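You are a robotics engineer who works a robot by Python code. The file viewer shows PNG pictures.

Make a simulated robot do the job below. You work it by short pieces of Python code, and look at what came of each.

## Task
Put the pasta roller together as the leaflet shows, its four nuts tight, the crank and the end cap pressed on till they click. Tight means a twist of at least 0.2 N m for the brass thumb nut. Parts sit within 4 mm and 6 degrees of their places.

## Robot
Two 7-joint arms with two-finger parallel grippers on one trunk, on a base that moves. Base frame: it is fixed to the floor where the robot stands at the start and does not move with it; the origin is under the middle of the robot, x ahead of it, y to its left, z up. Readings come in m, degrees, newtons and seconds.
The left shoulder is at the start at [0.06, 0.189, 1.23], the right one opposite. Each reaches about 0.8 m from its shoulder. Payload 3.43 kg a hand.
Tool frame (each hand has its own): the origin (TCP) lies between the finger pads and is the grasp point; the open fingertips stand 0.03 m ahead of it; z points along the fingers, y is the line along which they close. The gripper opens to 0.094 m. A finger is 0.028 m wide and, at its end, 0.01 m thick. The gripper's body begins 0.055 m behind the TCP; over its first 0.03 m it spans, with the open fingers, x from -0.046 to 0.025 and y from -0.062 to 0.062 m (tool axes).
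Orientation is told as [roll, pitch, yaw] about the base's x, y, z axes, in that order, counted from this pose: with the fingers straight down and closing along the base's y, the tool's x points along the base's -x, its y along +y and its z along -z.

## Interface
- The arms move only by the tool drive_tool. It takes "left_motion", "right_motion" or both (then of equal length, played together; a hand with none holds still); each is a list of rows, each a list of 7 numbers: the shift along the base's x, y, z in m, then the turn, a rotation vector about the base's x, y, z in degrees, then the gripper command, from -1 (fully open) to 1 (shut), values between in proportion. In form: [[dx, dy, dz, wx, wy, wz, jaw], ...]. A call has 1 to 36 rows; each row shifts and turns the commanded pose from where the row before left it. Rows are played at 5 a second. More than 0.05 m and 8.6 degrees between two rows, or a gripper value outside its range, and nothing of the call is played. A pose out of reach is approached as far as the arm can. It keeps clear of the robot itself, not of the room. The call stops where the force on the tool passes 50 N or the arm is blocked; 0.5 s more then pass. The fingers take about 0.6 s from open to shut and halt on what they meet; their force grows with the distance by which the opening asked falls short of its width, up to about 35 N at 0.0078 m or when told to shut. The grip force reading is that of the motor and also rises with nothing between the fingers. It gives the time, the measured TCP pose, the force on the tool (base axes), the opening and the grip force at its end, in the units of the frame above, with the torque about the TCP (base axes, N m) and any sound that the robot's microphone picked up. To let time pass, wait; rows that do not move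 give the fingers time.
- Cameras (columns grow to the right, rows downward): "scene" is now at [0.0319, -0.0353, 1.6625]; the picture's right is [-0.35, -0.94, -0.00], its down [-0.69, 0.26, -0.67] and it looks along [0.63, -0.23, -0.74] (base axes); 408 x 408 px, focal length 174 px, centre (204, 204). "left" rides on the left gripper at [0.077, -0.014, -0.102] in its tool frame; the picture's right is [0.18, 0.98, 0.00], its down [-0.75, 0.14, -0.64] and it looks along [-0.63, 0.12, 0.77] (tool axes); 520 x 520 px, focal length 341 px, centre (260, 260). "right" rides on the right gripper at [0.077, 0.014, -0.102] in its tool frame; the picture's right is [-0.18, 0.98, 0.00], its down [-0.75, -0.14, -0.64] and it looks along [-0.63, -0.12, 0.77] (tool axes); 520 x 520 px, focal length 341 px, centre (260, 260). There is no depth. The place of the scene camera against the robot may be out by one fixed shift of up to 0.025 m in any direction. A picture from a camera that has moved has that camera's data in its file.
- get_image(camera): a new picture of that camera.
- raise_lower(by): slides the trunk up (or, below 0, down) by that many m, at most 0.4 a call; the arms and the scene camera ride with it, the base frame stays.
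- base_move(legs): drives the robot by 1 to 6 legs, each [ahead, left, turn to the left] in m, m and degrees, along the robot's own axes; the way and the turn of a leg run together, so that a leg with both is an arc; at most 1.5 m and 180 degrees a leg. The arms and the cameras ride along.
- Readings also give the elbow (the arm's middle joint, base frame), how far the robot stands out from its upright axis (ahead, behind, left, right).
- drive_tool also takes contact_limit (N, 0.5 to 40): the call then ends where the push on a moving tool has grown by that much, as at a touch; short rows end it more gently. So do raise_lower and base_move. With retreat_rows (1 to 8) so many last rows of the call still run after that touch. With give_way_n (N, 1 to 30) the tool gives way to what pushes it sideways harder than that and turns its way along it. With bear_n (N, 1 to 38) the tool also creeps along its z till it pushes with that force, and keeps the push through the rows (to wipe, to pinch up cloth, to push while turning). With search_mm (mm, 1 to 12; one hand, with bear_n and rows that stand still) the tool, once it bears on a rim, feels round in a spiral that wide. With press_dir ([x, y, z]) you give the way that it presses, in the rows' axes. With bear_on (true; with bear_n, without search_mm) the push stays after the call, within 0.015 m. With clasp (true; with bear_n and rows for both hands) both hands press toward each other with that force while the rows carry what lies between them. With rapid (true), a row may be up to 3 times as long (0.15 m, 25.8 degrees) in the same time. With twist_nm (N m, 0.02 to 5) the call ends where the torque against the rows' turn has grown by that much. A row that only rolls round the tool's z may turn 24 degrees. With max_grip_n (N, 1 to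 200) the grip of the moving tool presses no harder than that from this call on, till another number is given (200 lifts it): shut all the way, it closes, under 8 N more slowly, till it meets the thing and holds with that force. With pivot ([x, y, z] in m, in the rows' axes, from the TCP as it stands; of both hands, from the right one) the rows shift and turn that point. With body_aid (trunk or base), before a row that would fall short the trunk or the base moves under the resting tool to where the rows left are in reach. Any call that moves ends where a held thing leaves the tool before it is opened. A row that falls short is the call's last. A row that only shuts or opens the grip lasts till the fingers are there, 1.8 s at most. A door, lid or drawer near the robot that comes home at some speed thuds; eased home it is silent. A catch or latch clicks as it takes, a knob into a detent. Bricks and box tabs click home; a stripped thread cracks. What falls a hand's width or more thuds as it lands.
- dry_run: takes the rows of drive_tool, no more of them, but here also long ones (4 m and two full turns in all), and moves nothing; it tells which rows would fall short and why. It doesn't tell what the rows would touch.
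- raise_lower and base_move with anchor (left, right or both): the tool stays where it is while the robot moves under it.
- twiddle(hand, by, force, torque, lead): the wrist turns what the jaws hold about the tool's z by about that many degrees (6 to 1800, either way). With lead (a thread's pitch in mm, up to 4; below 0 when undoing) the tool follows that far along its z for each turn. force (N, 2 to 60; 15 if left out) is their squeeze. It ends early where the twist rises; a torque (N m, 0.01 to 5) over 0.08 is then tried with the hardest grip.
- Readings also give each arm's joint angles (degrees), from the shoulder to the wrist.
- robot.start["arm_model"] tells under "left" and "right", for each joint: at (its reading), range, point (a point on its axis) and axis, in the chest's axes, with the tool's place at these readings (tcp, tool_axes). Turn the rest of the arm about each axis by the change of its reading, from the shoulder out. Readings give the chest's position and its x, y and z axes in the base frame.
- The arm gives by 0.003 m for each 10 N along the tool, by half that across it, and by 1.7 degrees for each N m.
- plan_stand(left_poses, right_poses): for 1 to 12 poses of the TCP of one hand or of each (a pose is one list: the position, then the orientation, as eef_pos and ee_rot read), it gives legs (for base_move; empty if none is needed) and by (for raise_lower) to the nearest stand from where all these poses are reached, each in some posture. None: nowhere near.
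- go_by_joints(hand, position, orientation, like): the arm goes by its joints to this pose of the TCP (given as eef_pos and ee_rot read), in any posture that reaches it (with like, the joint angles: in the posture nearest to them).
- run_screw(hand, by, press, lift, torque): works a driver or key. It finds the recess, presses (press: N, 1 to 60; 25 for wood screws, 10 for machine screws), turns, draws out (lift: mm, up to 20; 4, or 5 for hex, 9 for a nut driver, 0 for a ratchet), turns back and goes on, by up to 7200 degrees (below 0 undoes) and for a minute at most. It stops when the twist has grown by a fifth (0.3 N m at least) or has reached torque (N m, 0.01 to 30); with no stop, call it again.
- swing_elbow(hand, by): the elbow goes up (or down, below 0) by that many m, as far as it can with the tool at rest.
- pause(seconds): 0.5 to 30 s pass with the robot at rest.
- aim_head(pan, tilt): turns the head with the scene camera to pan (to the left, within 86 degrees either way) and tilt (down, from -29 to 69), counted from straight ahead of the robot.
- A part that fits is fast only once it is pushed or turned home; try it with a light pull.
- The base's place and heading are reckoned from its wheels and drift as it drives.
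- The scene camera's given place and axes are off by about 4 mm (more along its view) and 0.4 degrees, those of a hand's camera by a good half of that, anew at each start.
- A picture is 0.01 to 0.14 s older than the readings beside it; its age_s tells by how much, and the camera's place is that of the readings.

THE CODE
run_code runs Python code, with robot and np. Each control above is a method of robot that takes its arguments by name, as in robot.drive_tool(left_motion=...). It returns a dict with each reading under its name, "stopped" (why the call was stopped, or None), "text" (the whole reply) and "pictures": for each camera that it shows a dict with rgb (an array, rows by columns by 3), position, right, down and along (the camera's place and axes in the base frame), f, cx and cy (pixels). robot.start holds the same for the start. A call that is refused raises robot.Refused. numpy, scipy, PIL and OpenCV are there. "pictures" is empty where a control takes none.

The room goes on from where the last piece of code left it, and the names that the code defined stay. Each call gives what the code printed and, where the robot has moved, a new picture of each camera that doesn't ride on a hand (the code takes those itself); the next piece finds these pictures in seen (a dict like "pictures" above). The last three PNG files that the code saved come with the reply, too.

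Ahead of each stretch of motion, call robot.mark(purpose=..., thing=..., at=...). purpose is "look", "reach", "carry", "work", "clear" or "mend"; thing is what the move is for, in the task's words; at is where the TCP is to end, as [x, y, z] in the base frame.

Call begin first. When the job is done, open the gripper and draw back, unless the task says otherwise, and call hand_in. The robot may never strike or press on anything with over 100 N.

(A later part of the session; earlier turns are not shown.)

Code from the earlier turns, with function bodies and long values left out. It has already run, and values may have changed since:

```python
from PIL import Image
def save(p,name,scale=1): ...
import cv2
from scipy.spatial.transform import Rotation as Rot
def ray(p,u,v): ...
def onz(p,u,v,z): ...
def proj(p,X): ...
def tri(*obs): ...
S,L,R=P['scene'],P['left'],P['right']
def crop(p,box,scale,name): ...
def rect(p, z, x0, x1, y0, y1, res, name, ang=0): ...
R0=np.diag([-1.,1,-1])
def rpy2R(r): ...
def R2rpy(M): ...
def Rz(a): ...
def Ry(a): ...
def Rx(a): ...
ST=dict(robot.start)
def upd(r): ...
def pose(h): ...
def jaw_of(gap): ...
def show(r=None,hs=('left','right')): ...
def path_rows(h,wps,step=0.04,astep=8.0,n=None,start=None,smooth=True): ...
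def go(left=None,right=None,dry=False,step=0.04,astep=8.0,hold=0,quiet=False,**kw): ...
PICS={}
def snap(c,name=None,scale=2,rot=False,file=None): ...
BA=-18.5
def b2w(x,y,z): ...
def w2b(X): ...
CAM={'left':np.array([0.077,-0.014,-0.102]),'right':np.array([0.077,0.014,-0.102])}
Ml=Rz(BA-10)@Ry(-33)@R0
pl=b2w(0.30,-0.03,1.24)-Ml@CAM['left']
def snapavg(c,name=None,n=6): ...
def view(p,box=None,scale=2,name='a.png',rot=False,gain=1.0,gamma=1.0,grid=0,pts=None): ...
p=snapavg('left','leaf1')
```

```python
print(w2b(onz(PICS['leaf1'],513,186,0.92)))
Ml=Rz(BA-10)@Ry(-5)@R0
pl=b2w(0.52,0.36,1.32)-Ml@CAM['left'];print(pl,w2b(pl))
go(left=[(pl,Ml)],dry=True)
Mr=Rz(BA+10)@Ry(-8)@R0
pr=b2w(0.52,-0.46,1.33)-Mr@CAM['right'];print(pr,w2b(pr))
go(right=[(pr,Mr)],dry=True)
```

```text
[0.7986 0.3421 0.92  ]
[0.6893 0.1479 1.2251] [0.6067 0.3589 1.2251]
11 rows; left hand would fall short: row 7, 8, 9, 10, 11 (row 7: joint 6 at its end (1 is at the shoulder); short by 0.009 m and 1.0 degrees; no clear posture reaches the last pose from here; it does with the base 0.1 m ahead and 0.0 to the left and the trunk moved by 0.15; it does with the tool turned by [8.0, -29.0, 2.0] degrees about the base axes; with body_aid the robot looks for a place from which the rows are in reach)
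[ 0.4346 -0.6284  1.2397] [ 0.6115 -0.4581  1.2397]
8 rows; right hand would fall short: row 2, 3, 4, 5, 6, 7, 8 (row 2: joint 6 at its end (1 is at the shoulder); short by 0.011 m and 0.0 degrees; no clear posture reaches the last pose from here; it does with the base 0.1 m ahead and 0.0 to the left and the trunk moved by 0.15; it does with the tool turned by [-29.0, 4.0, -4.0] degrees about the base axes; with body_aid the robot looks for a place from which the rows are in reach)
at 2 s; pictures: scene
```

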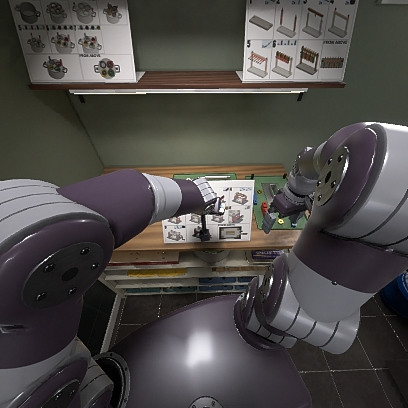

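```python
from scipy.optimize import least_squares
AM=robot.start['arm_model']
def fk(h,q,allp=False):
    m=AM[h];Rm=np.eye(3);t=np.zeros(3);pts=[]
    for i in range(7):
        a=np.array(m['axis'][i]);a=a/np.linalg.norm(a);c=np.array(m['point'][i])
        pts.append(Rm@c+t)
        Ri=Rot.from_rotvec(a*np.radians(q[i]-m['at'][i])).as_matrix()
        t=t+Rm@(c-Ri@c);Rm=Rm@Ri
    p=Rm@np.array(m['tcp'])+t;M=Rm@np.array(m['tool_axes']).T
    return (p,M,pts) if allp else (p,M)
def chest(): return np.array(ST['chest position']),np.array(ST['chest axes']).T
c,C=chest()
p_,M_=fk('left',ST['left_joint angles']);print(c+C@p_,R2rpy(C@M_),ST['left_eef_pos'],ST['left_ee_rot'])
for h in AM:
    pts=np.array(AM[h]['point']+[AM[h]['tcp']]);print(np.linalg.norm(np.diff(pts,axis=0),axis=1))
print(fk('left',[0,0,0,0,0,0,0],True))
print(ST['stands out'])
def ik(h,p,M,cpos,yaw,q0=None,margin=2,tries=1):
    C=Rz(yaw);pt=C.T@(np.array(p)-cpos);Mt=C.T@M
    rg=np.array(AM[h]['range']);lo=rg[:,0]+margin;hi=rg[:,1]-margin
    def f(q):
        a,B=fk(h,q);return np.r_[(a-pt)*1000,np.degrees(Rot.from_matrix(B@Mt.T).as_rotvec())*2]
    best=None
    for k in range(tries):
        s=np.clip(q0 if (q0 is not None and k==0) else (AM[h]['at'] if k==0 else lo+(hi-lo)*np.random.rand(7)),lo+.1,hi-.1)
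        r=least_squares(f,s,bounds=(lo,hi),max_nfev=80)
        if best is None or r.cost<best.cost: best=r
        if best.cost<0.5: break
    return best.x,float(np.sqrt(2*best.cost))
for cz in (1.15,1.23,1.3,1.41):
  for z in (0.93,1.05,1.2):
    out=[]
    for pitch in (0,15,30,45):
        best=0
        for x in np.arange(0.4,0.9,0.02):
            q,e=ik('left',[x,0.189,z],Ry(-pitch)@R0,np.array([0,0,cz]),0,q0=[0,50,20,60,0,30,0])
            if e<1: best=x
        out.append(round(best,2))
    print(cz,z,out)
```

```text
[ 0.3847 -0.1659  1.1979] [  0.0178 -32.9456 -28.6556] [0.3871, -0.1674, 1.1973] [0.0, -32.8, -28.6]
[0.1    0.1588 0.1625 0.0933 0.184  0.07   0.135 ]
[0.1    0.1588 0.1626 0.0933 0.1838 0.07   0.135 ]
(array([0.0587, 0.1908, 0.7933]), array([[ 1.    ,  0.0002, -0.0007],
       [-0.0002,  1.    ,  0.001 ],
       [ 0.0007, -0.001 ,  1.    ]]), [array([ 0.0593,  0.19  , -0.0998]), array([0.0592, 0.1901, 0.0002]), array([0.0591, 0.1903, 0.159 ]), array([0.0936, 0.1904, 0.3178]), array([0.0589, 0.1905, 0.4043]), array([0.0587, 0.1907, 0.5883]), array([0.0588, 0.1908, 0.6583])])
[0.437, 0.23, 0.279, 0.431]
1.15 0.93 [np.float64(0.58), np.float64(0.68), np.float64(0.74), np.float64(0.78)]
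1.15 1.05 [np.float64(0.5), np.float64(0.64), np.float64(0.74), np.float64(0.78)]
1.15 1.2 [0, np.float64(0.44), np.float64(0.66), np.float64(0.76)]
1.23 0.93 [np.float64(0.6), np.float64(0.68), np.float64(0.74), np.float64(0.76)]
1.23 1.05 [np.float64(0.54), np.float64(0.68), np.float64(0.74), np.float64(0.78)]
1.23 1.2 [0, np.float64(0.58), np.float64(0.72), np.float64(0.78)]
1.3 0.93 [np.float64(0.6), np.float64(0.68), np.float64(0.72), np.float64(0.74)]
1.3 1.05 [np.float64(0.6), np.float64(0.68), np.float64(0.74), np.float64(0.78)]
1.3 1.2 [np.float64(0.5), np.float64(0.64), np.float64(0.72), np.float64(0.78)]
1.41 0.93 [np.float64(0.58), np.float64(0.62), np.float64(0.66), np.float64(0.62)]
1.41 1.05 [np.float64(0.6), np.float64(0.68), np.float64(0.72), np.float64(0.74)]
1.41 1.2 [np.float64(0.58), np.float64(0.68), np.float64(0.74), np.float64(0.78)]
at 2 s; pictures: none, as the robot has not moved
```

```python
Ml=Rz(BA-5)@Ry(-12)@R0
pl=b2w(0.46,0.42,1.30)-Ml@CAM['left'];print(pl,w2b(pl),ik('left',pl,Ml,np.array([0,0,1.38]),0))
Mr=Rz(BA+5)@Ry(-12)@R0
pr=b2w(0.46,-0.46,1.32)-Mr@CAM['right'];print(pr,w2b(pr),ik('right',pr,Mr,np.array([0,0,1.38]),0))
robot.mark(purpose='look',thing='base plate and trays of parts',at=[float(x) for x in pl])
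upd(robot.raise_lower(by=0.15))
go(left=[(pl,Ml)],right=[(pr,Mr)])
p=snapavg('left','base1');view(p,None,2,'a.png',True,1.3)
p=snapavg('right','tray1');view(p,None,2,'b.png',True,1.2)
p=snapavg('scene','s2');view(p,(50,130,350,300),5,'c.png',False,1.2,grid=20)
```

```text
[0.6636 0.2267 1.2162] [0.5574 0.4255 1.2162] (array([   8.2428,   68.2926,  -12.3441,   60.6842, -162.    ,  -51.4768,  137.9141]), 16.81284321671064)
[ 0.3809 -0.6183  1.2362] [ 0.5574 -0.4655  1.2362] (array([ 56.3347,  57.9185, -17.3128,  84.3953,  11.1821,  46.7546, -49.9229]), 1.5756044693616016e-07)
t 8.5 stopped: None
  left [0.6577 0.2221 1.2186] [  0.1 -12.6 -23.5] F [-0.8, 0.2, 0.8] T [0.02, 0.02, 0.0] gap 0.0939 gf 0.1 q [5.4, 63.2, -3.1, 54.3, 7.5, 54.7, -32.6]
  right [ 0.3802 -0.615   1.2382] [ -0.1 -12.2 -13.6] F [1.3, 0.5, 0.3] T [-0.02, 0.02, -0.01] gap 0.094 gf 0.1 q [56.3, 44.2, 7.1, 73.5, 11.3, 46.6, -49.8]
  > left hand out of reach, approached as far as the arm can: row 13 (row 13: joint 6 at its end (1 is at the shoulder); short by 0.008 m and 0.0 degrees)
  > left joints allow a turn about the tool's z of: [140.0, -200.0]
  > right joints allow a turn about the tool's z of: [220.0, -120.0]
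at 9 s; pictures: scene, a.png, b.png, c.png
```

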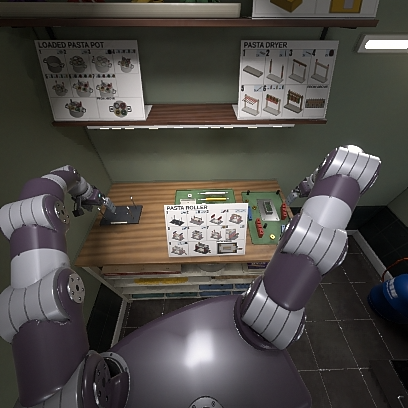

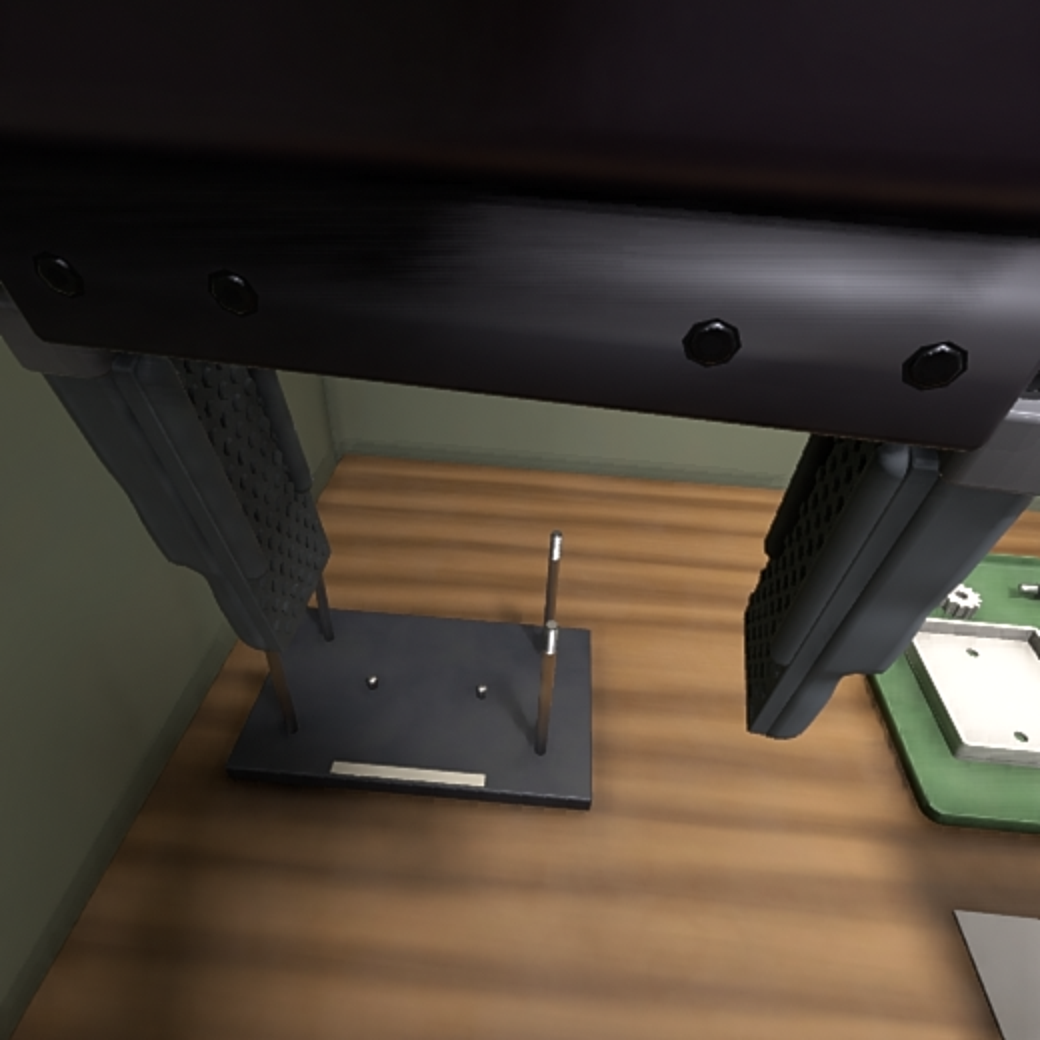

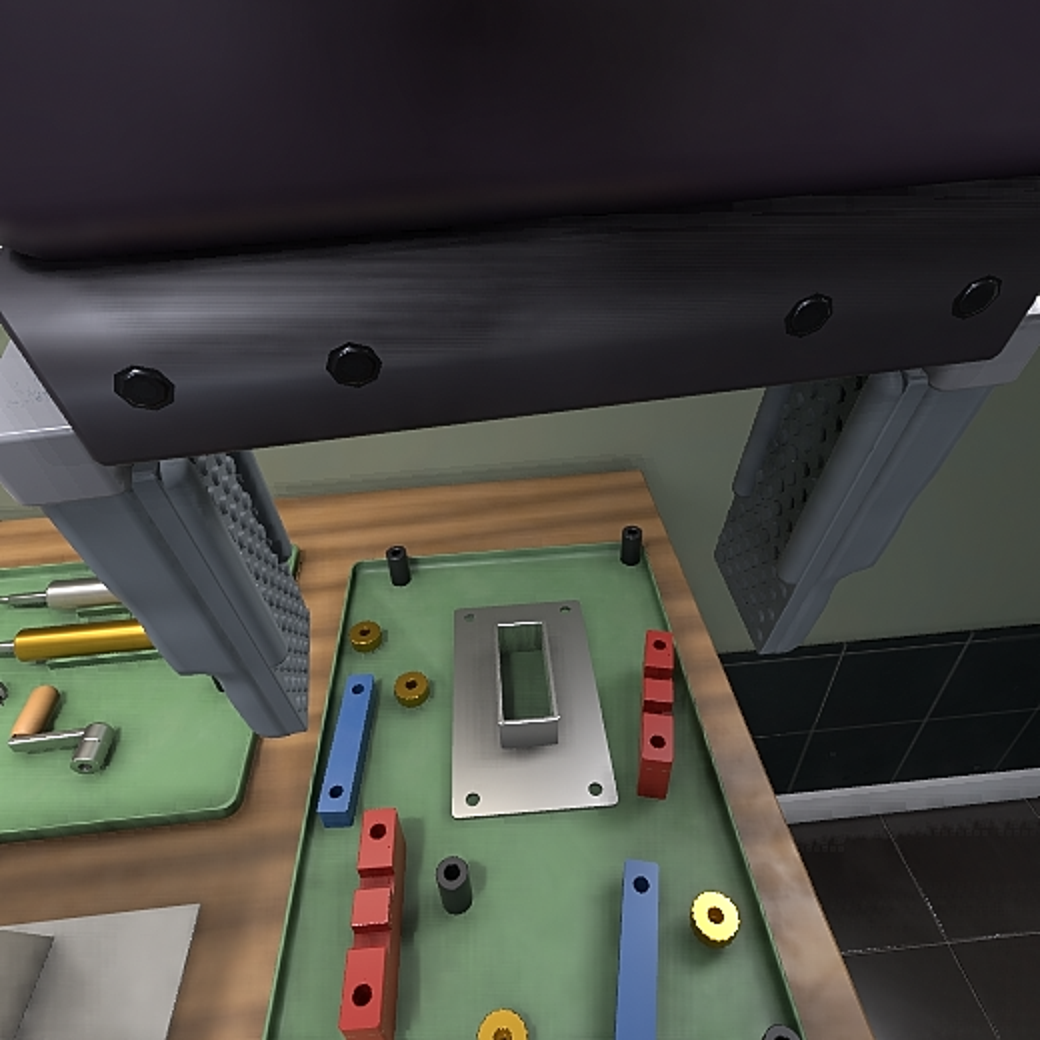

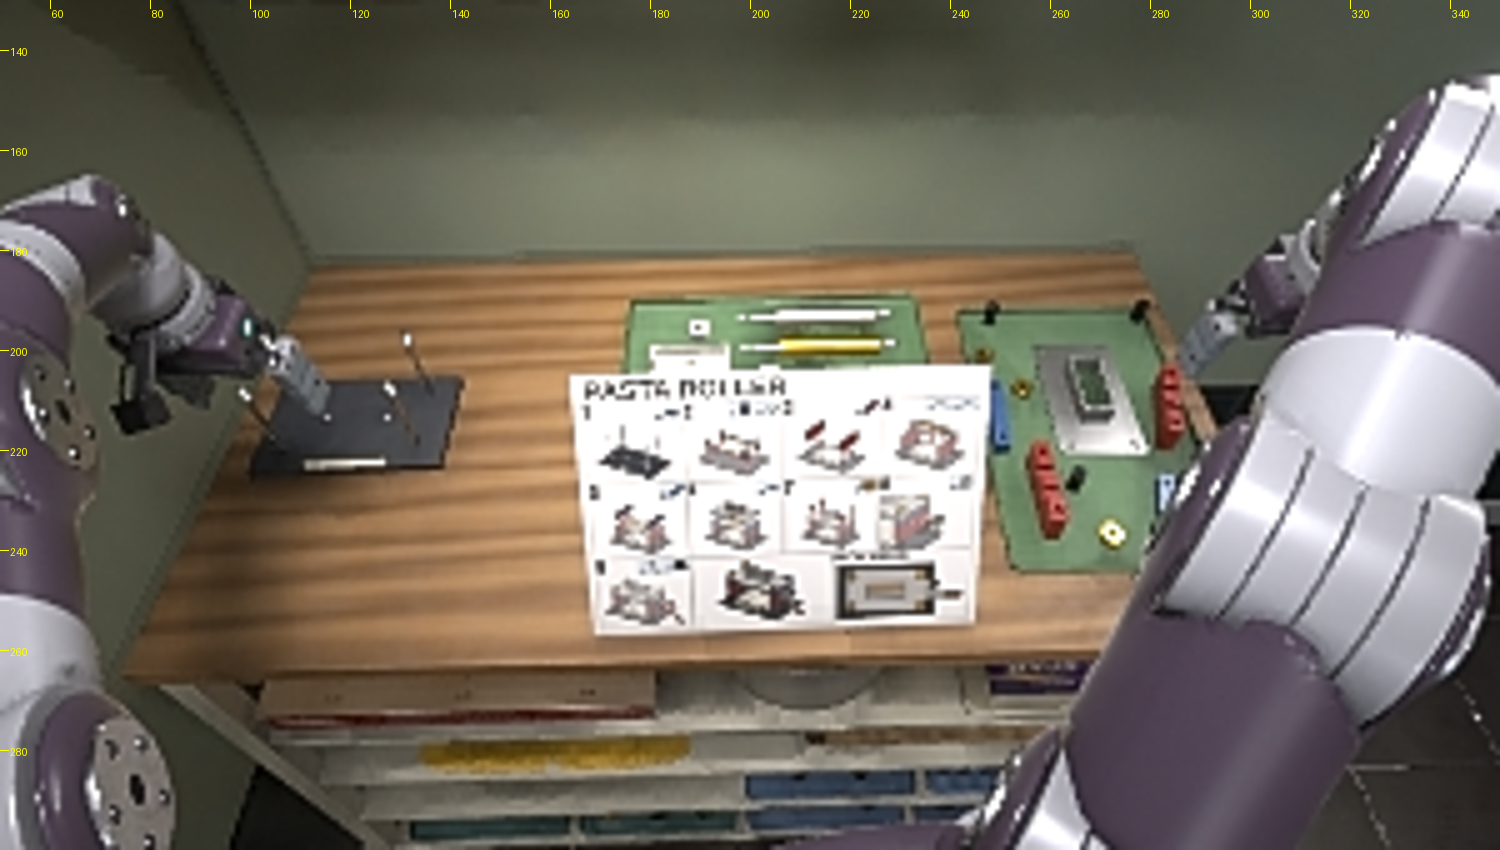

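```python
from PIL import ImageDraw
def top(p,z,x0,x1,y0,y1,res,name,grid=0.05,gain=1.2,ang=None,org=(0,0),pts=None):
    ang=BA if ang is None else ang
    H=int(round((x1-x0)/res));W=int(round((y1-y0)/res))
    xs=x1-(np.arange(H)+.5)*res; ys=y1-(np.arange(W)+.5)*res
    X,Y=np.meshgrid(xs,ys,indexing='ij')
    c,s=np.cos(np.radians(ang)),np.sin(np.radians(ang))
    P3=np.stack([org[0]+c*X-s*Y,org[1]+s*X+c*Y,np.full_like(X,z)],-1)
    uv=proj(p,P3.reshape(-1,3)).reshape(H,W,2).astype(np.float32)-0.5
    im=cv2.remap(np.asarray(p['rgb']).astype(np.float32),uv[...,0],uv[...,1],cv2.INTER_CUBIC)
    im=Image.fromarray(np.clip(im*gain,0,255).astype(np.uint8));d=ImageDraw.Draw(im,'RGBA')
    if grid:
        for x in np.arange(np.ceil(x0/grid)*grid,x1,grid):
            v=(x1-x)/res;d.line([(0,v),(W,v)],fill=(255,255,0,60));d.text((2,v-10),'%.3f'%x,fill=(255,255,0,255))
        for y in np.arange(np.ceil(y0/grid)*grid,y1,grid):
            u=(y1-y)/res;d.line([(u,0),(u,H)],fill=(255,255,0,60));d.text((u+2,2),'%.3f'%y,fill=(255,255,0,255))
    if pts is not None:
        for x,y in pts:
            u=(y1-y)/res;v=(x1-x)/res;d.ellipse([u-2,v-2,u+2,v+2],fill=(255,0,255,255))
    if name: im.save(name)
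    return im
top(PICS['s2'],0.91,0.35,1.15,-0.75,0.75,0.001,'a.png',0.1)
top(PICS['tray1'],0.91,0.5,1.15,-0.7,0.0,0.0006,'b.png')
top(PICS['base1'],0.91,0.5,1.15,0.0,0.7,0.0006,'c.png');print(ST['stands out'],ST['robot x, y, heading'],ST['chest position'])
```

```text
[0.699, 0.23, 0.29, 0.679] [-0.0017, 0.0008, -0.3] [0.0024, -0.0029, 1.3805]
at 9 s; pictures: a.png, b.png, c.png
```

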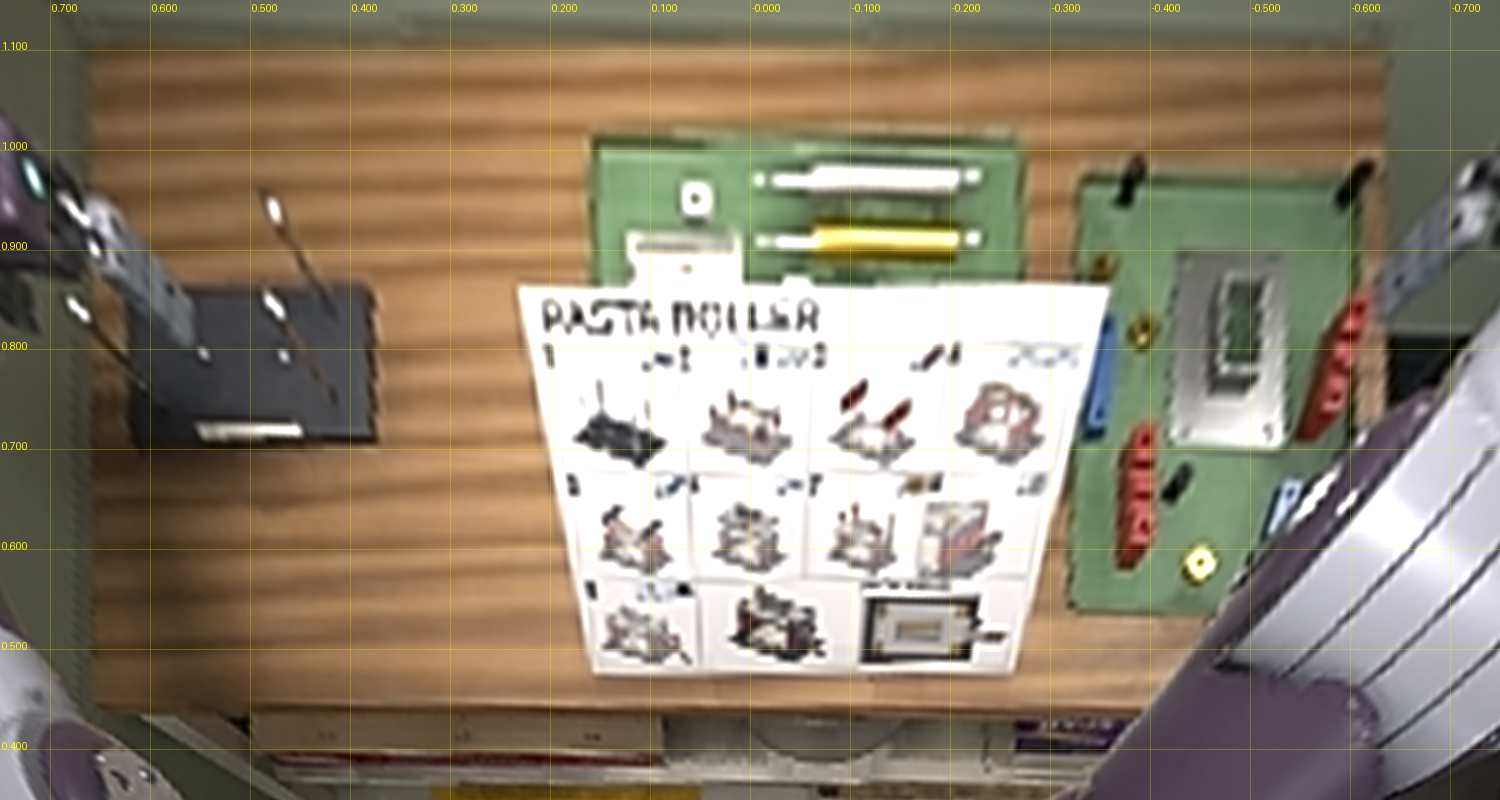

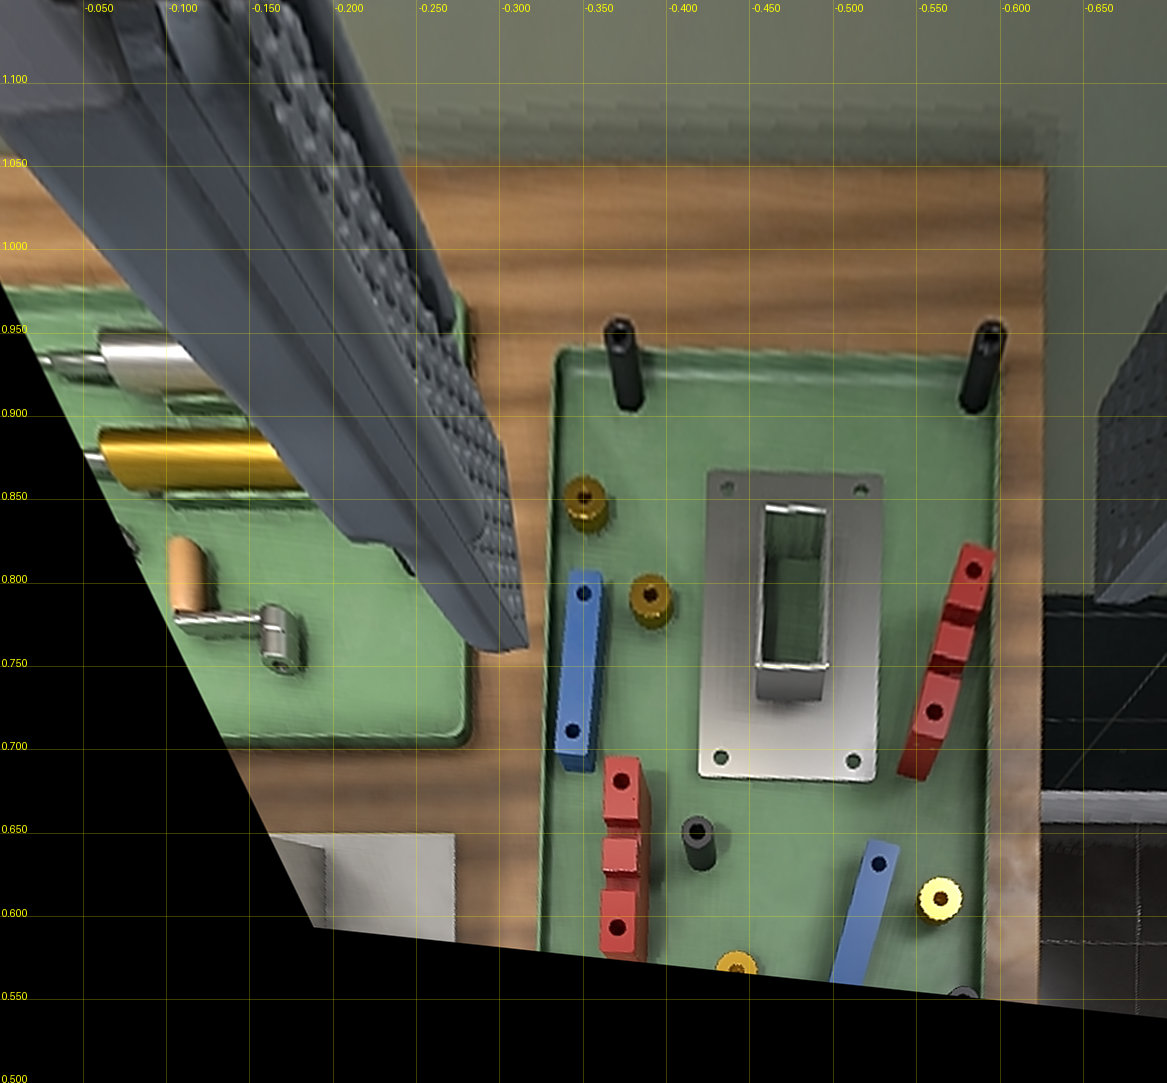

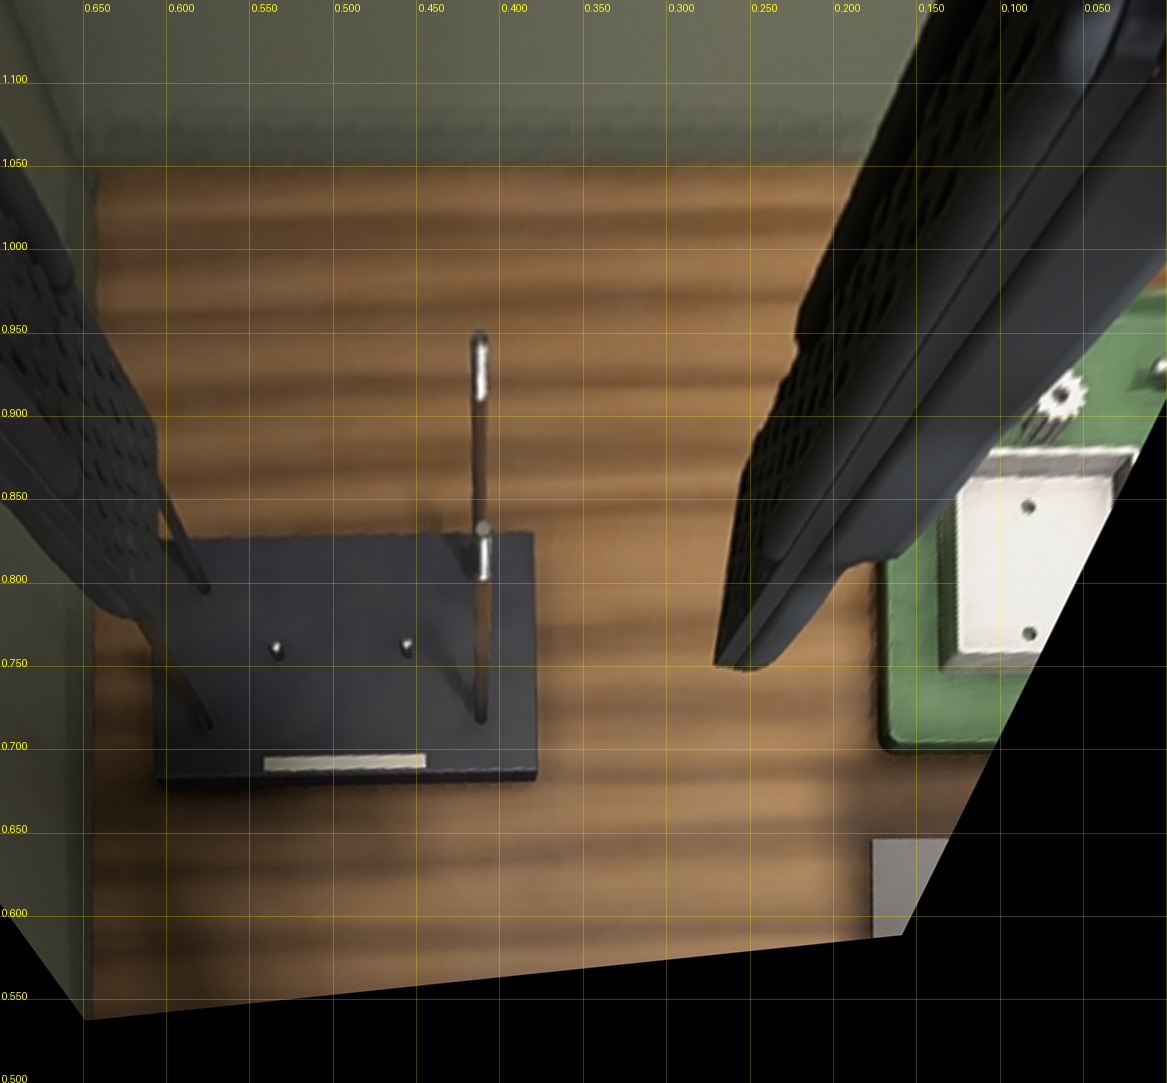

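```python
T1=PICS['tray1'];B1=PICS['base1']
f=lambda u,v:((1040-u)/2,(1040-v)/2)
for n,a,b in [('nut top',(68,466),(716,915)),('blue hole',(128,498),(641,884)),('red hole far',(325,576),(378,831)),('red hole near',(326,491),(362,995)),('blue2 near',(377,593),(336,792))]:
    X,e=tri((R,a[0]/2,a[1]/2),(T1,*f(*b)));print(n,w2b(X),e)
X,e=tri((B1,*f(590,630)),(PICS['leaf1'],513.5,187));print('plate corner',w2b(X),e)
for x in (0.78,0.85,0.92):
  for y in (0.45,-0.45):
    for h in ('left','right'):
        ps=[list(map(float,b2w(x,y,0.95)))+[0,0,BA]]
        try:
            r=robot.plan_stand(**{h+'_poses':ps}); print(x,y,h,r['text'][:300])
        except Exception as e: print(e)
```

```text
nut top [ 0.6123 -0.5681  0.9024] [0.002, 0.002]
blue hole [ 0.6319 -0.5284  0.908 ] [0.0011, 0.0011]
red hole far [ 0.6671 -0.3785  0.9351] [0.0008, 0.0008]
red hole near [ 0.5862 -0.3752  0.9305] [0.0007, 0.0007]
blue2 near [ 0.7132 -0.3431  0.905 ] [0.0012, 0.0012]
plate corner [0.8478 0.3787 0.8911] [0.0008, 0.0008]
0.78 0.45 left legs: [[0.225, 0.15, 0.0], [0.0, 0.0, -90.0]]
by: -0.2
0.78 0.45 right legs: [[0.225, 0.15, 0.0], [0.0, 0.0, 60.0]]
by: -0.2
0.78 -0.45 left legs: [[0.075, -0.3, 0.0], [0.0, 0.0, -90.0]]
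by: -0.1
0.78 -0.45 right legs: [[0.0, -0.375, 0.0], [0.0, 0.0, 30.0]]
by: -0.2
0.85 0.45 left legs: [[0.225, 0.15, 0.0], [0.0, 0.0, -90.0]]
by: -0.2
0.85 0.45 right legs: [[0.3, 0.3, 0.0], [0.0, 0.0, 60.0]]
by: -0.2
0.85 -0.45 left legs: [[0.225, -1.05, 0.0]]
by: 0.0
0.85 -0.45 right legs: [[0.075, -0.375, 0.0], [0.0, 0.0, 60.0]]
by: -0.2
0.92 0.45 left legs: None
by: None
0.92 0.45 right legs: [[0.3, 0.3, 0.0], [0.0, 0.0, 60.0]]
by: -0.2
0.92 -0.45 left legs: [[0.225, -1.05, 0.0]]
by: -0.2
0.92 -0.45 right legs: [[0.45, -1.125, 0.0], [0.0, 0.0, 60.0]]
by: -0.1
at 9 s; pictures: scene
```

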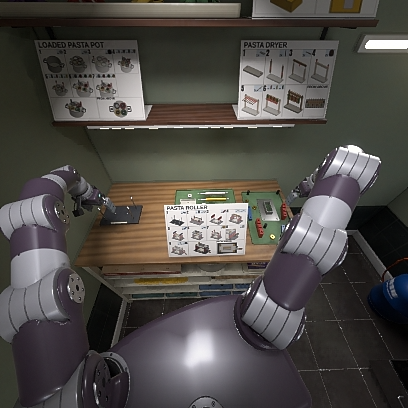

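```python
import re
def legs2pose(legs):
    x,y,t=ST['robot x, y, heading']
    for a,l,d in legs:
        x+=a*np.cos(np.radians(t))-l*np.sin(np.radians(t));y+=a*np.sin(np.radians(t))+l*np.cos(np.radians(t));t+=d
    return w2b([x,y,0])[:2],t-BA
for y0 in (-0.3,0.0,0.2):
  for x in (0.70,0.73,0.76,0.79,0.82):
    r=robot.plan_stand(left_poses=[list(map(float,b2w(x,y0+0.19,0.95)))+[0,0,BA]],right_poses=[list(map(float,b2w(x,y0-0.19,0.95)))+[0,0,BA]])
    print(y0,x,r['legs'],r['by'],legs2pose(r['legs']) if r['legs'] is not None else None)
view(B1,(200,90,430,270),6,'a.png',False,1.8,grid=20)
view(T1,(110,0,380,270),5,'b.png',False,1.3,grid=20)
view(T1,(360,80,520,260),6,'c.png',False,1.3,grid=20)
```

```text
-0.3 0.7 [[0.075, -0.375, 0.0], [0.0, 0.0, -15.0]] -0.1 (array([ 0.1865, -0.3326]), 3.1999999999999993)
-0.3 0.73 [[0.075, -0.375, 0.0], [0.0, 0.0, -15.0]] -0.2 (array([ 0.1865, -0.3326]), 3.1999999999999993)
-0.3 0.76 [[0.075, -0.375, 0.0], [0.0, 0.0, -15.0]] -0.2 (array([ 0.1865, -0.3326]), 3.1999999999999993)
-0.3 0.79 None None None
-0.3 0.82 None None None
0.0 0.7 [[0.15, -0.15, 0.0], [0.0, 0.0, -15.0]] -0.2 (array([ 0.1875, -0.0954]), 3.1999999999999993)
0.0 0.73 [[0.15, -0.15, 0.0], [0.0, 0.0, -15.0]] -0.2 (array([ 0.1875, -0.0954]), 3.1999999999999993)
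0.0 0.76 [[0.15, -0.15, 0.0], [0.0, 0.0, -15.0]] -0.2 (array([ 0.1875, -0.0954]), 3.1999999999999993)
0.0 0.79 None None None
0.0 0.82 None None None
0.2 0.7 [[0.225, 0.075, 0.0], [0.0, 0.0, -15.0]] -0.2 (array([0.1885, 0.1417]), 3.1999999999999993)
0.2 0.73 [[0.225, 0.075, 0.0], [0.0, 0.0, -15.0]] -0.2 (array([0.1885, 0.1417]), 3.1999999999999993)
0.2 0.76 [[0.225, 0.075, 0.0], [0.0, 0.0, -15.0]] -0.2 (array([0.1885, 0.1417]), 3.1999999999999993)
0.2 0.79 None None None
0.2 0.82 None None None
at 9 s; pictures: scene, a.png, b.png, c.png
```

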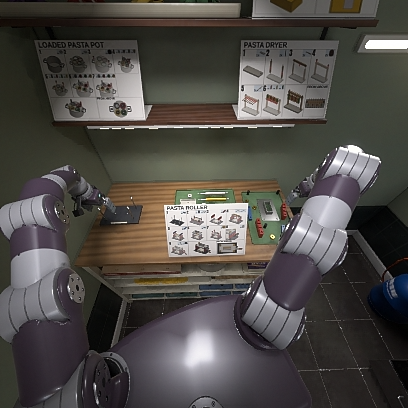

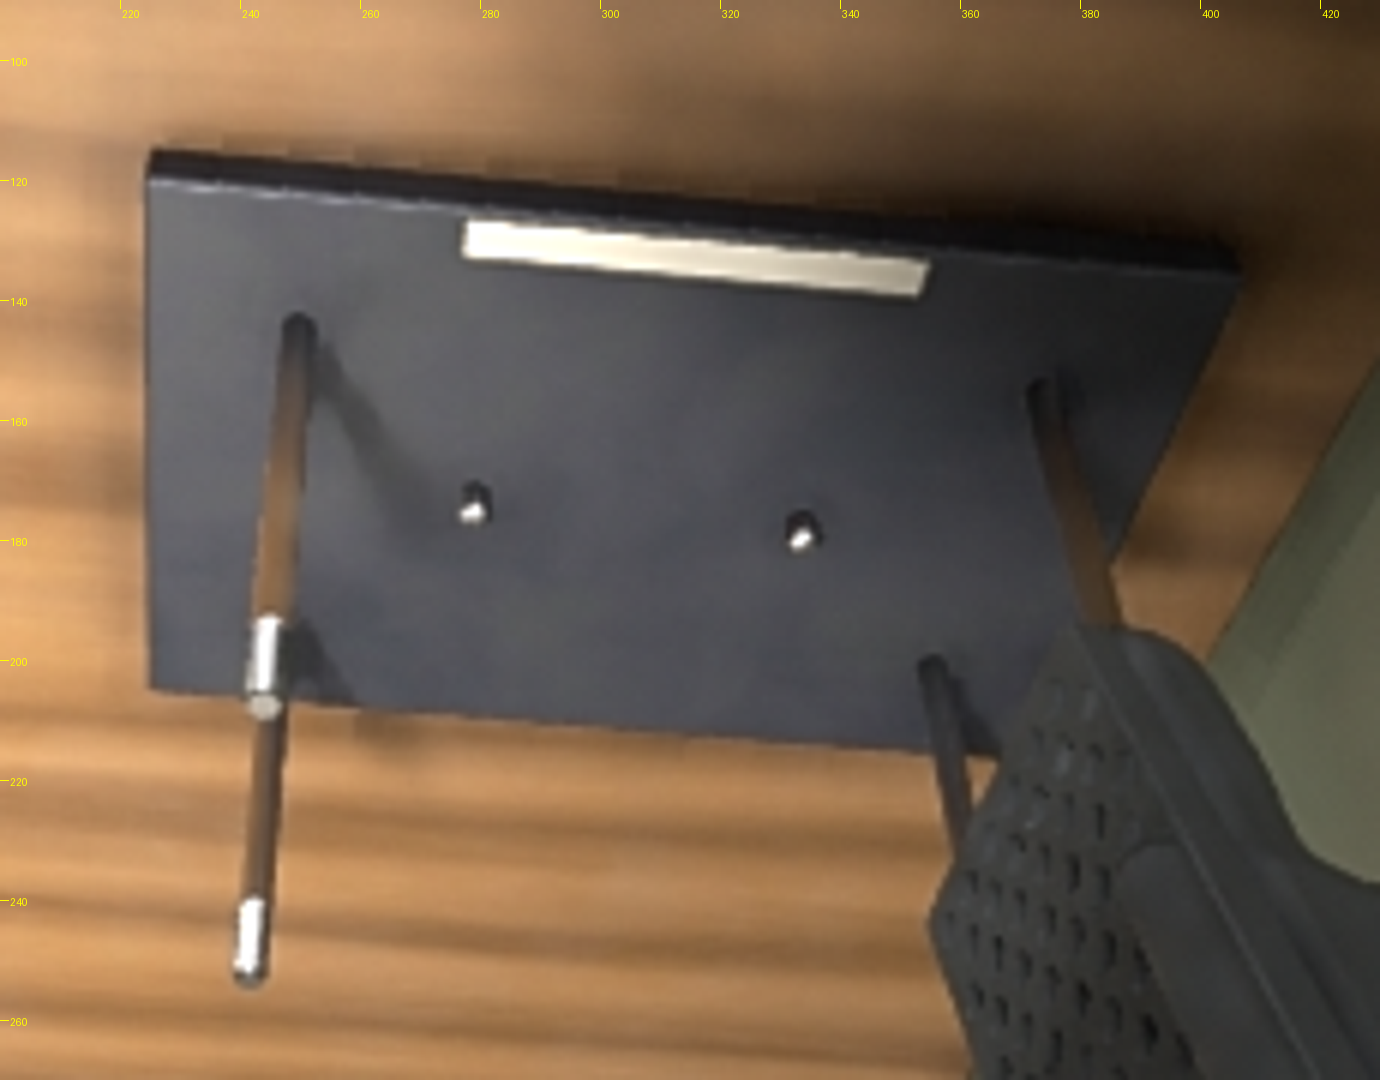

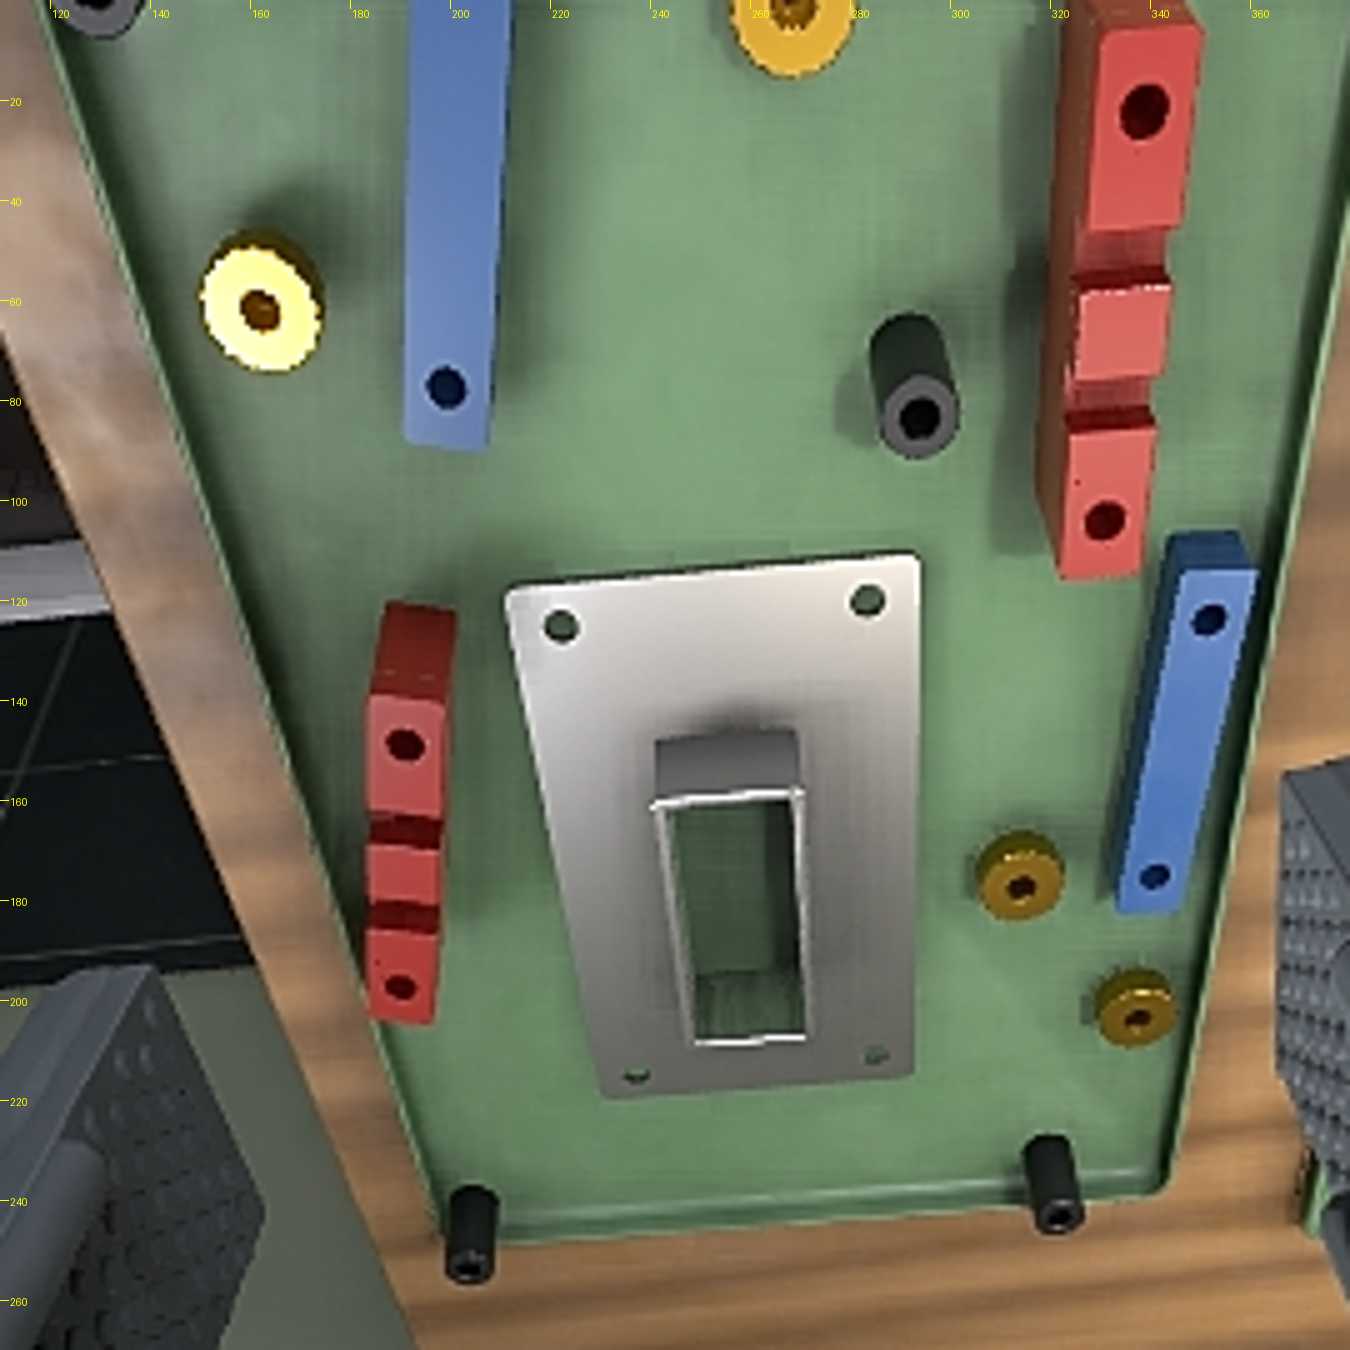

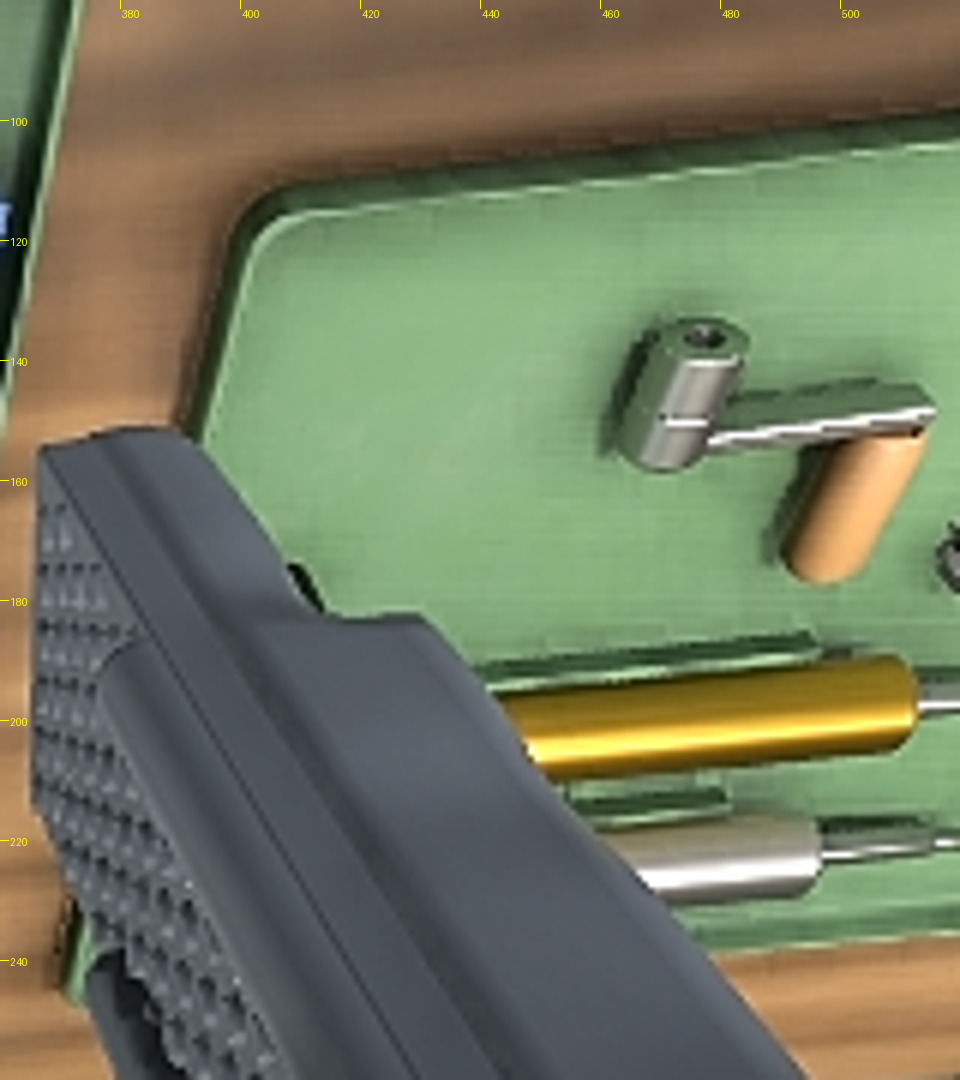

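```python
g=lambda u,v:(200+u/6,90+v/6)
ZP=0.891
for n,uv in dict(FR=(150,180),FL=(1242,275),BR=(150,688),rFR=(299,332),rFL=(1044,396),rBL=(932,668),p1=(476,497),p2=(802,525),l1=(466,220),l2=(930,262),l3=(918,297),l4=(462,256)).items():
    print(n,w2b(onz(B1,*g(*uv),ZP)))
def height_at(p,u,v,xy):
    o,d=ray(p,u,v);t=((np.array(xy[:2])-o[:2])@d[:2])/(d[:2]@d[:2]);X=o+t*d;return X[2],np.linalg.norm(X[:2]-xy[:2])
print(height_at(B1,*g(263,706),onz(B1,*g(299,332),ZP)),height_at(B1,*g(266,625),onz(B1,*g(299,332),ZP)),height_at(B1,*g(152,148),onz(B1,*g(150,180),ZP)))
for x,y in ((0.815,0.585),(0.815,0.41),(0.85,0.5),(0.88,0.4),(0.88,0.3),(0.85,0.2),(0.83,0.1),(0.81,0.0),(0.87,0.0)):
    for h in('left','right'):
        r=robot.plan_stand(**{h+'_poses':[list(map(float,b2w(x,y,1.0)))+[0,0,BA]]})
        print(x,y,h,r['by'],legs2pose(r['legs']) if r['legs'] is not None else None)
```

```text
FR [0.6994 0.3766 0.891 ]
FL [0.6937 0.6157 0.891 ]
BR [0.8482 0.3784 0.891 ]
rFR [0.7328 0.4111 0.891 ]
rFL [0.7289 0.5842 0.891 ]
rBL [0.8138 0.585  0.891 ]
p1 [0.7737 0.4577 0.891 ]
p2 [0.7721 0.5388 0.891 ]
l1 [0.7007 0.4454 0.891 ]
l2 [0.6987 0.5476 0.891 ]
l3 [0.7073 0.5477 0.891 ]
l4 [0.7094 0.4456 0.891 ]
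(np.float64(1.0140571024714427), np.float64(0.00023305310530068594)) (np.float64(0.9910390770829611), np.float64(0.0007599492802053869)) (np.float64(0.8784076238039485), np.float64(0.0008689168822680134))
0.815 0.585 left -0.1 (array([0.1182, 0.3555]), -71.8)
0.815 0.585 right -0.1 (array([0.1894, 0.3789]), 78.2)
0.815 0.41 left -0.1 (array([0.165, 0.213]), -71.8)
0.815 0.41 right 0.0 (array([0.1894, 0.3789]), 78.2)
0.85 0.5 left -0.1 (array([0.1416, 0.2842]), -71.8)
0.85 0.5 right -0.2 (array([0.1894, 0.3789]), 78.2)
0.88 0.4 left -0.1 (array([0.165, 0.213]), -71.8)
0.88 0.4 right -0.1 (array([0.1894, 0.3789]), 78.2)
0.88 0.3 left -0.1 (array([0.165, 0.213]), -71.8)
0.88 0.3 right -0.1 (array([0.1885, 0.1417]), 78.2)
0.85 0.2 left -0.2 (array([0.165, 0.213]), -71.8)
0.85 0.2 right -0.1 (array([0.1885, 0.1417]), 78.2)
0.83 0.1 left -0.2 (array([ 0.1641, -0.0242]), -71.8)
0.83 0.1 right -0.1 (array([0.1885, 0.1417]), 78.2)
0.81 0.0 left 0.0 (array([ 0.1641, -0.0242]), -71.8)
0.81 0.0 right 0.0 (array([ 0.1641, -0.0242]), 78.2)
0.87 0.0 left -0.1 (array([ 0.1641, -0.0242]), -71.8)
0.87 0.0 right -0.1 (array([ 0.1875, -0.0954]), 78.2)
at 9 s; pictures: scene
```

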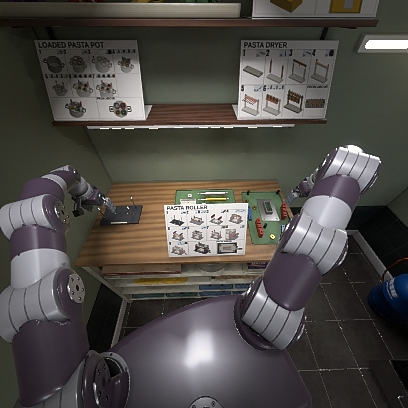

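```python
ZT=0.879
for uv in [(343,457),(240,641),(25,1035),(790,490)]:
    print('table',w2b(onz(B1,*f(*uv),ZT)))
for uv in [(322,385),(330,440)]:
    o,d=ray(B1,*f(*uv));o=w2b(o);d=w2b(d)
    print('corner',[(x,(o+d*(x-o[0])/d[0])[1:].round(4)) for x in(1.085,1.1,1.12)])
S2=PICS['s2'];LF=PICS['leaf1']
s=lambda u,v:(50+u/5,130+v/5)
X,e=tri((S2,*s(569,375)),(LF,*f(85,471)));print('leaf TL',w2b(X),e)
X,e=tri((S2,*s(991,365)),(S,762/3,540/3));print('leaf TR',w2b(X),e)
X,e=tri((S2,54,122),(S,85/3,266/3));print('shelf L',w2b(X),e)
X,e=tri((S2,326,121),(S,1036/3,261/3));print('shelf R',w2b(X),e)
for uv in [(0,205),(1040,350)]: print('front',w2b(onz(R,uv[0]/2,uv[1]/2,ZT)))
for uv in [(0,85),(1040,615)]: print('front',w2b(onz(L,uv[0]/2,uv[1]/2,ZT)))
for uv in [(640,470),(872,1040)]: print('right',w2b(onz(T1,*f(*uv),ZT)))
h=lambda u,v:(110+u/5,v/5)
for n,uv,z in [('sp mid top',(920,417),.917),('sp mid foot',(908,345),.882),('spL top',(1058,1215),.917),('spL foot',(1047,1150),.882),('spR top',(470,1267),.917),('spR foot',(472,1203),.882),('nut1',(260,311),.897),('nut2',(792,10),.897),('nut3',(1021,886),.897),('nut4',(1137,1017),.897),('redL a',(1144,111),.932),('redL b',(1104,521),.932),('redR a',(405,745),.932),('redR b',(400,987),.932),('blueL a',(1209,619),.902),('blueL b',(1155,877),.902),('blueR b',(446,388),.902),('hop1',(561,626),.885),('hop2',(867,600),.885),('hop3',(636,1076),.885),('hop4',(877,1056),.885)]:
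    print(n,w2b(onz(T1,*h(*uv),z)))
print('sp near',w2b(onz(R,14/2,399/2,.917)),w2b(onz(R,40/2,378/2,.882)))
view(B1,(280,100,520,360),4,'a.png',True,1.8)
```

```text
table [1.0897 0.6593 0.879 ]
table [0.8111 0.6593 0.879 ]
table [0.5471 0.6565 0.879 ]
table [1.1001 0.1591 0.879 ]
corner [(1.085, array([0.6692, 0.9697])), (1.1, array([0.6753, 0.9618])), (1.12, array([0.6834, 0.9512]))]
corner [(1.085, array([0.6696, 0.9031])), (1.1, array([0.6756, 0.8936])), (1.12, array([0.6837, 0.8809]))]
leaf TL [0.649  0.1728 1.1395] [0.0071, 0.0071]
leaf TR [ 0.636  -0.2655  1.1607] [0.0006, 0.0006]
shelf L [0.9556 0.711  1.4417] [0.0086, 0.0086]
shelf R [ 0.928  -0.6745  1.4418] [0.0048, 0.0048]
front [ 0.4356 -0.5717  0.879 ]
front [0.4369 0.1012 0.879 ]
front [ 0.4365 -0.1689  0.879 ]
front [0.4323 0.5803 0.879 ]
right [ 1.0943 -0.6394  0.879 ]
right [ 0.5541 -0.6341  0.879 ]
sp mid top [ 0.6471 -0.419   0.917 ]
sp mid foot [ 0.646  -0.4185  0.882 ]
spL top [ 0.9387 -0.3739  0.917 ]
spL foot [ 0.9416 -0.3728  0.882 ]
spR top [ 0.9381 -0.5918  0.917 ]
spR foot [ 0.9416 -0.5941  0.882 ]
nut1 [ 0.6155 -0.5681  0.897 ]
nut2 [ 0.5716 -0.442   0.897 ]
nut3 [ 0.8028 -0.3886  0.897 ]
nut4 [ 0.863  -0.3479  0.897 ]
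redL a [ 0.586  -0.3752  0.932 ]
redL b [ 0.6691 -0.3775  0.932 ]
redR a [ 0.7083 -0.5552  0.932 ]
redR b [ 0.7886 -0.5776  0.932 ]
blueL a [ 0.7158 -0.3417  0.902 ]
blueL b [ 0.8004 -0.3484  0.902 ]
blueR b [ 0.6348 -0.529   0.902 ]
hop1 [ 0.7072 -0.5156  0.885 ]
hop2 [ 0.7095 -0.4315  0.885 ]
hop3 [ 0.8796 -0.5208  0.885 ]
hop4 [ 0.8812 -0.4353  0.885 ]
sp near [ 0.5472 -0.5788  0.917 ] [ 0.5511 -0.5817  0.882 ]
at 9 s; pictures: a.png
```

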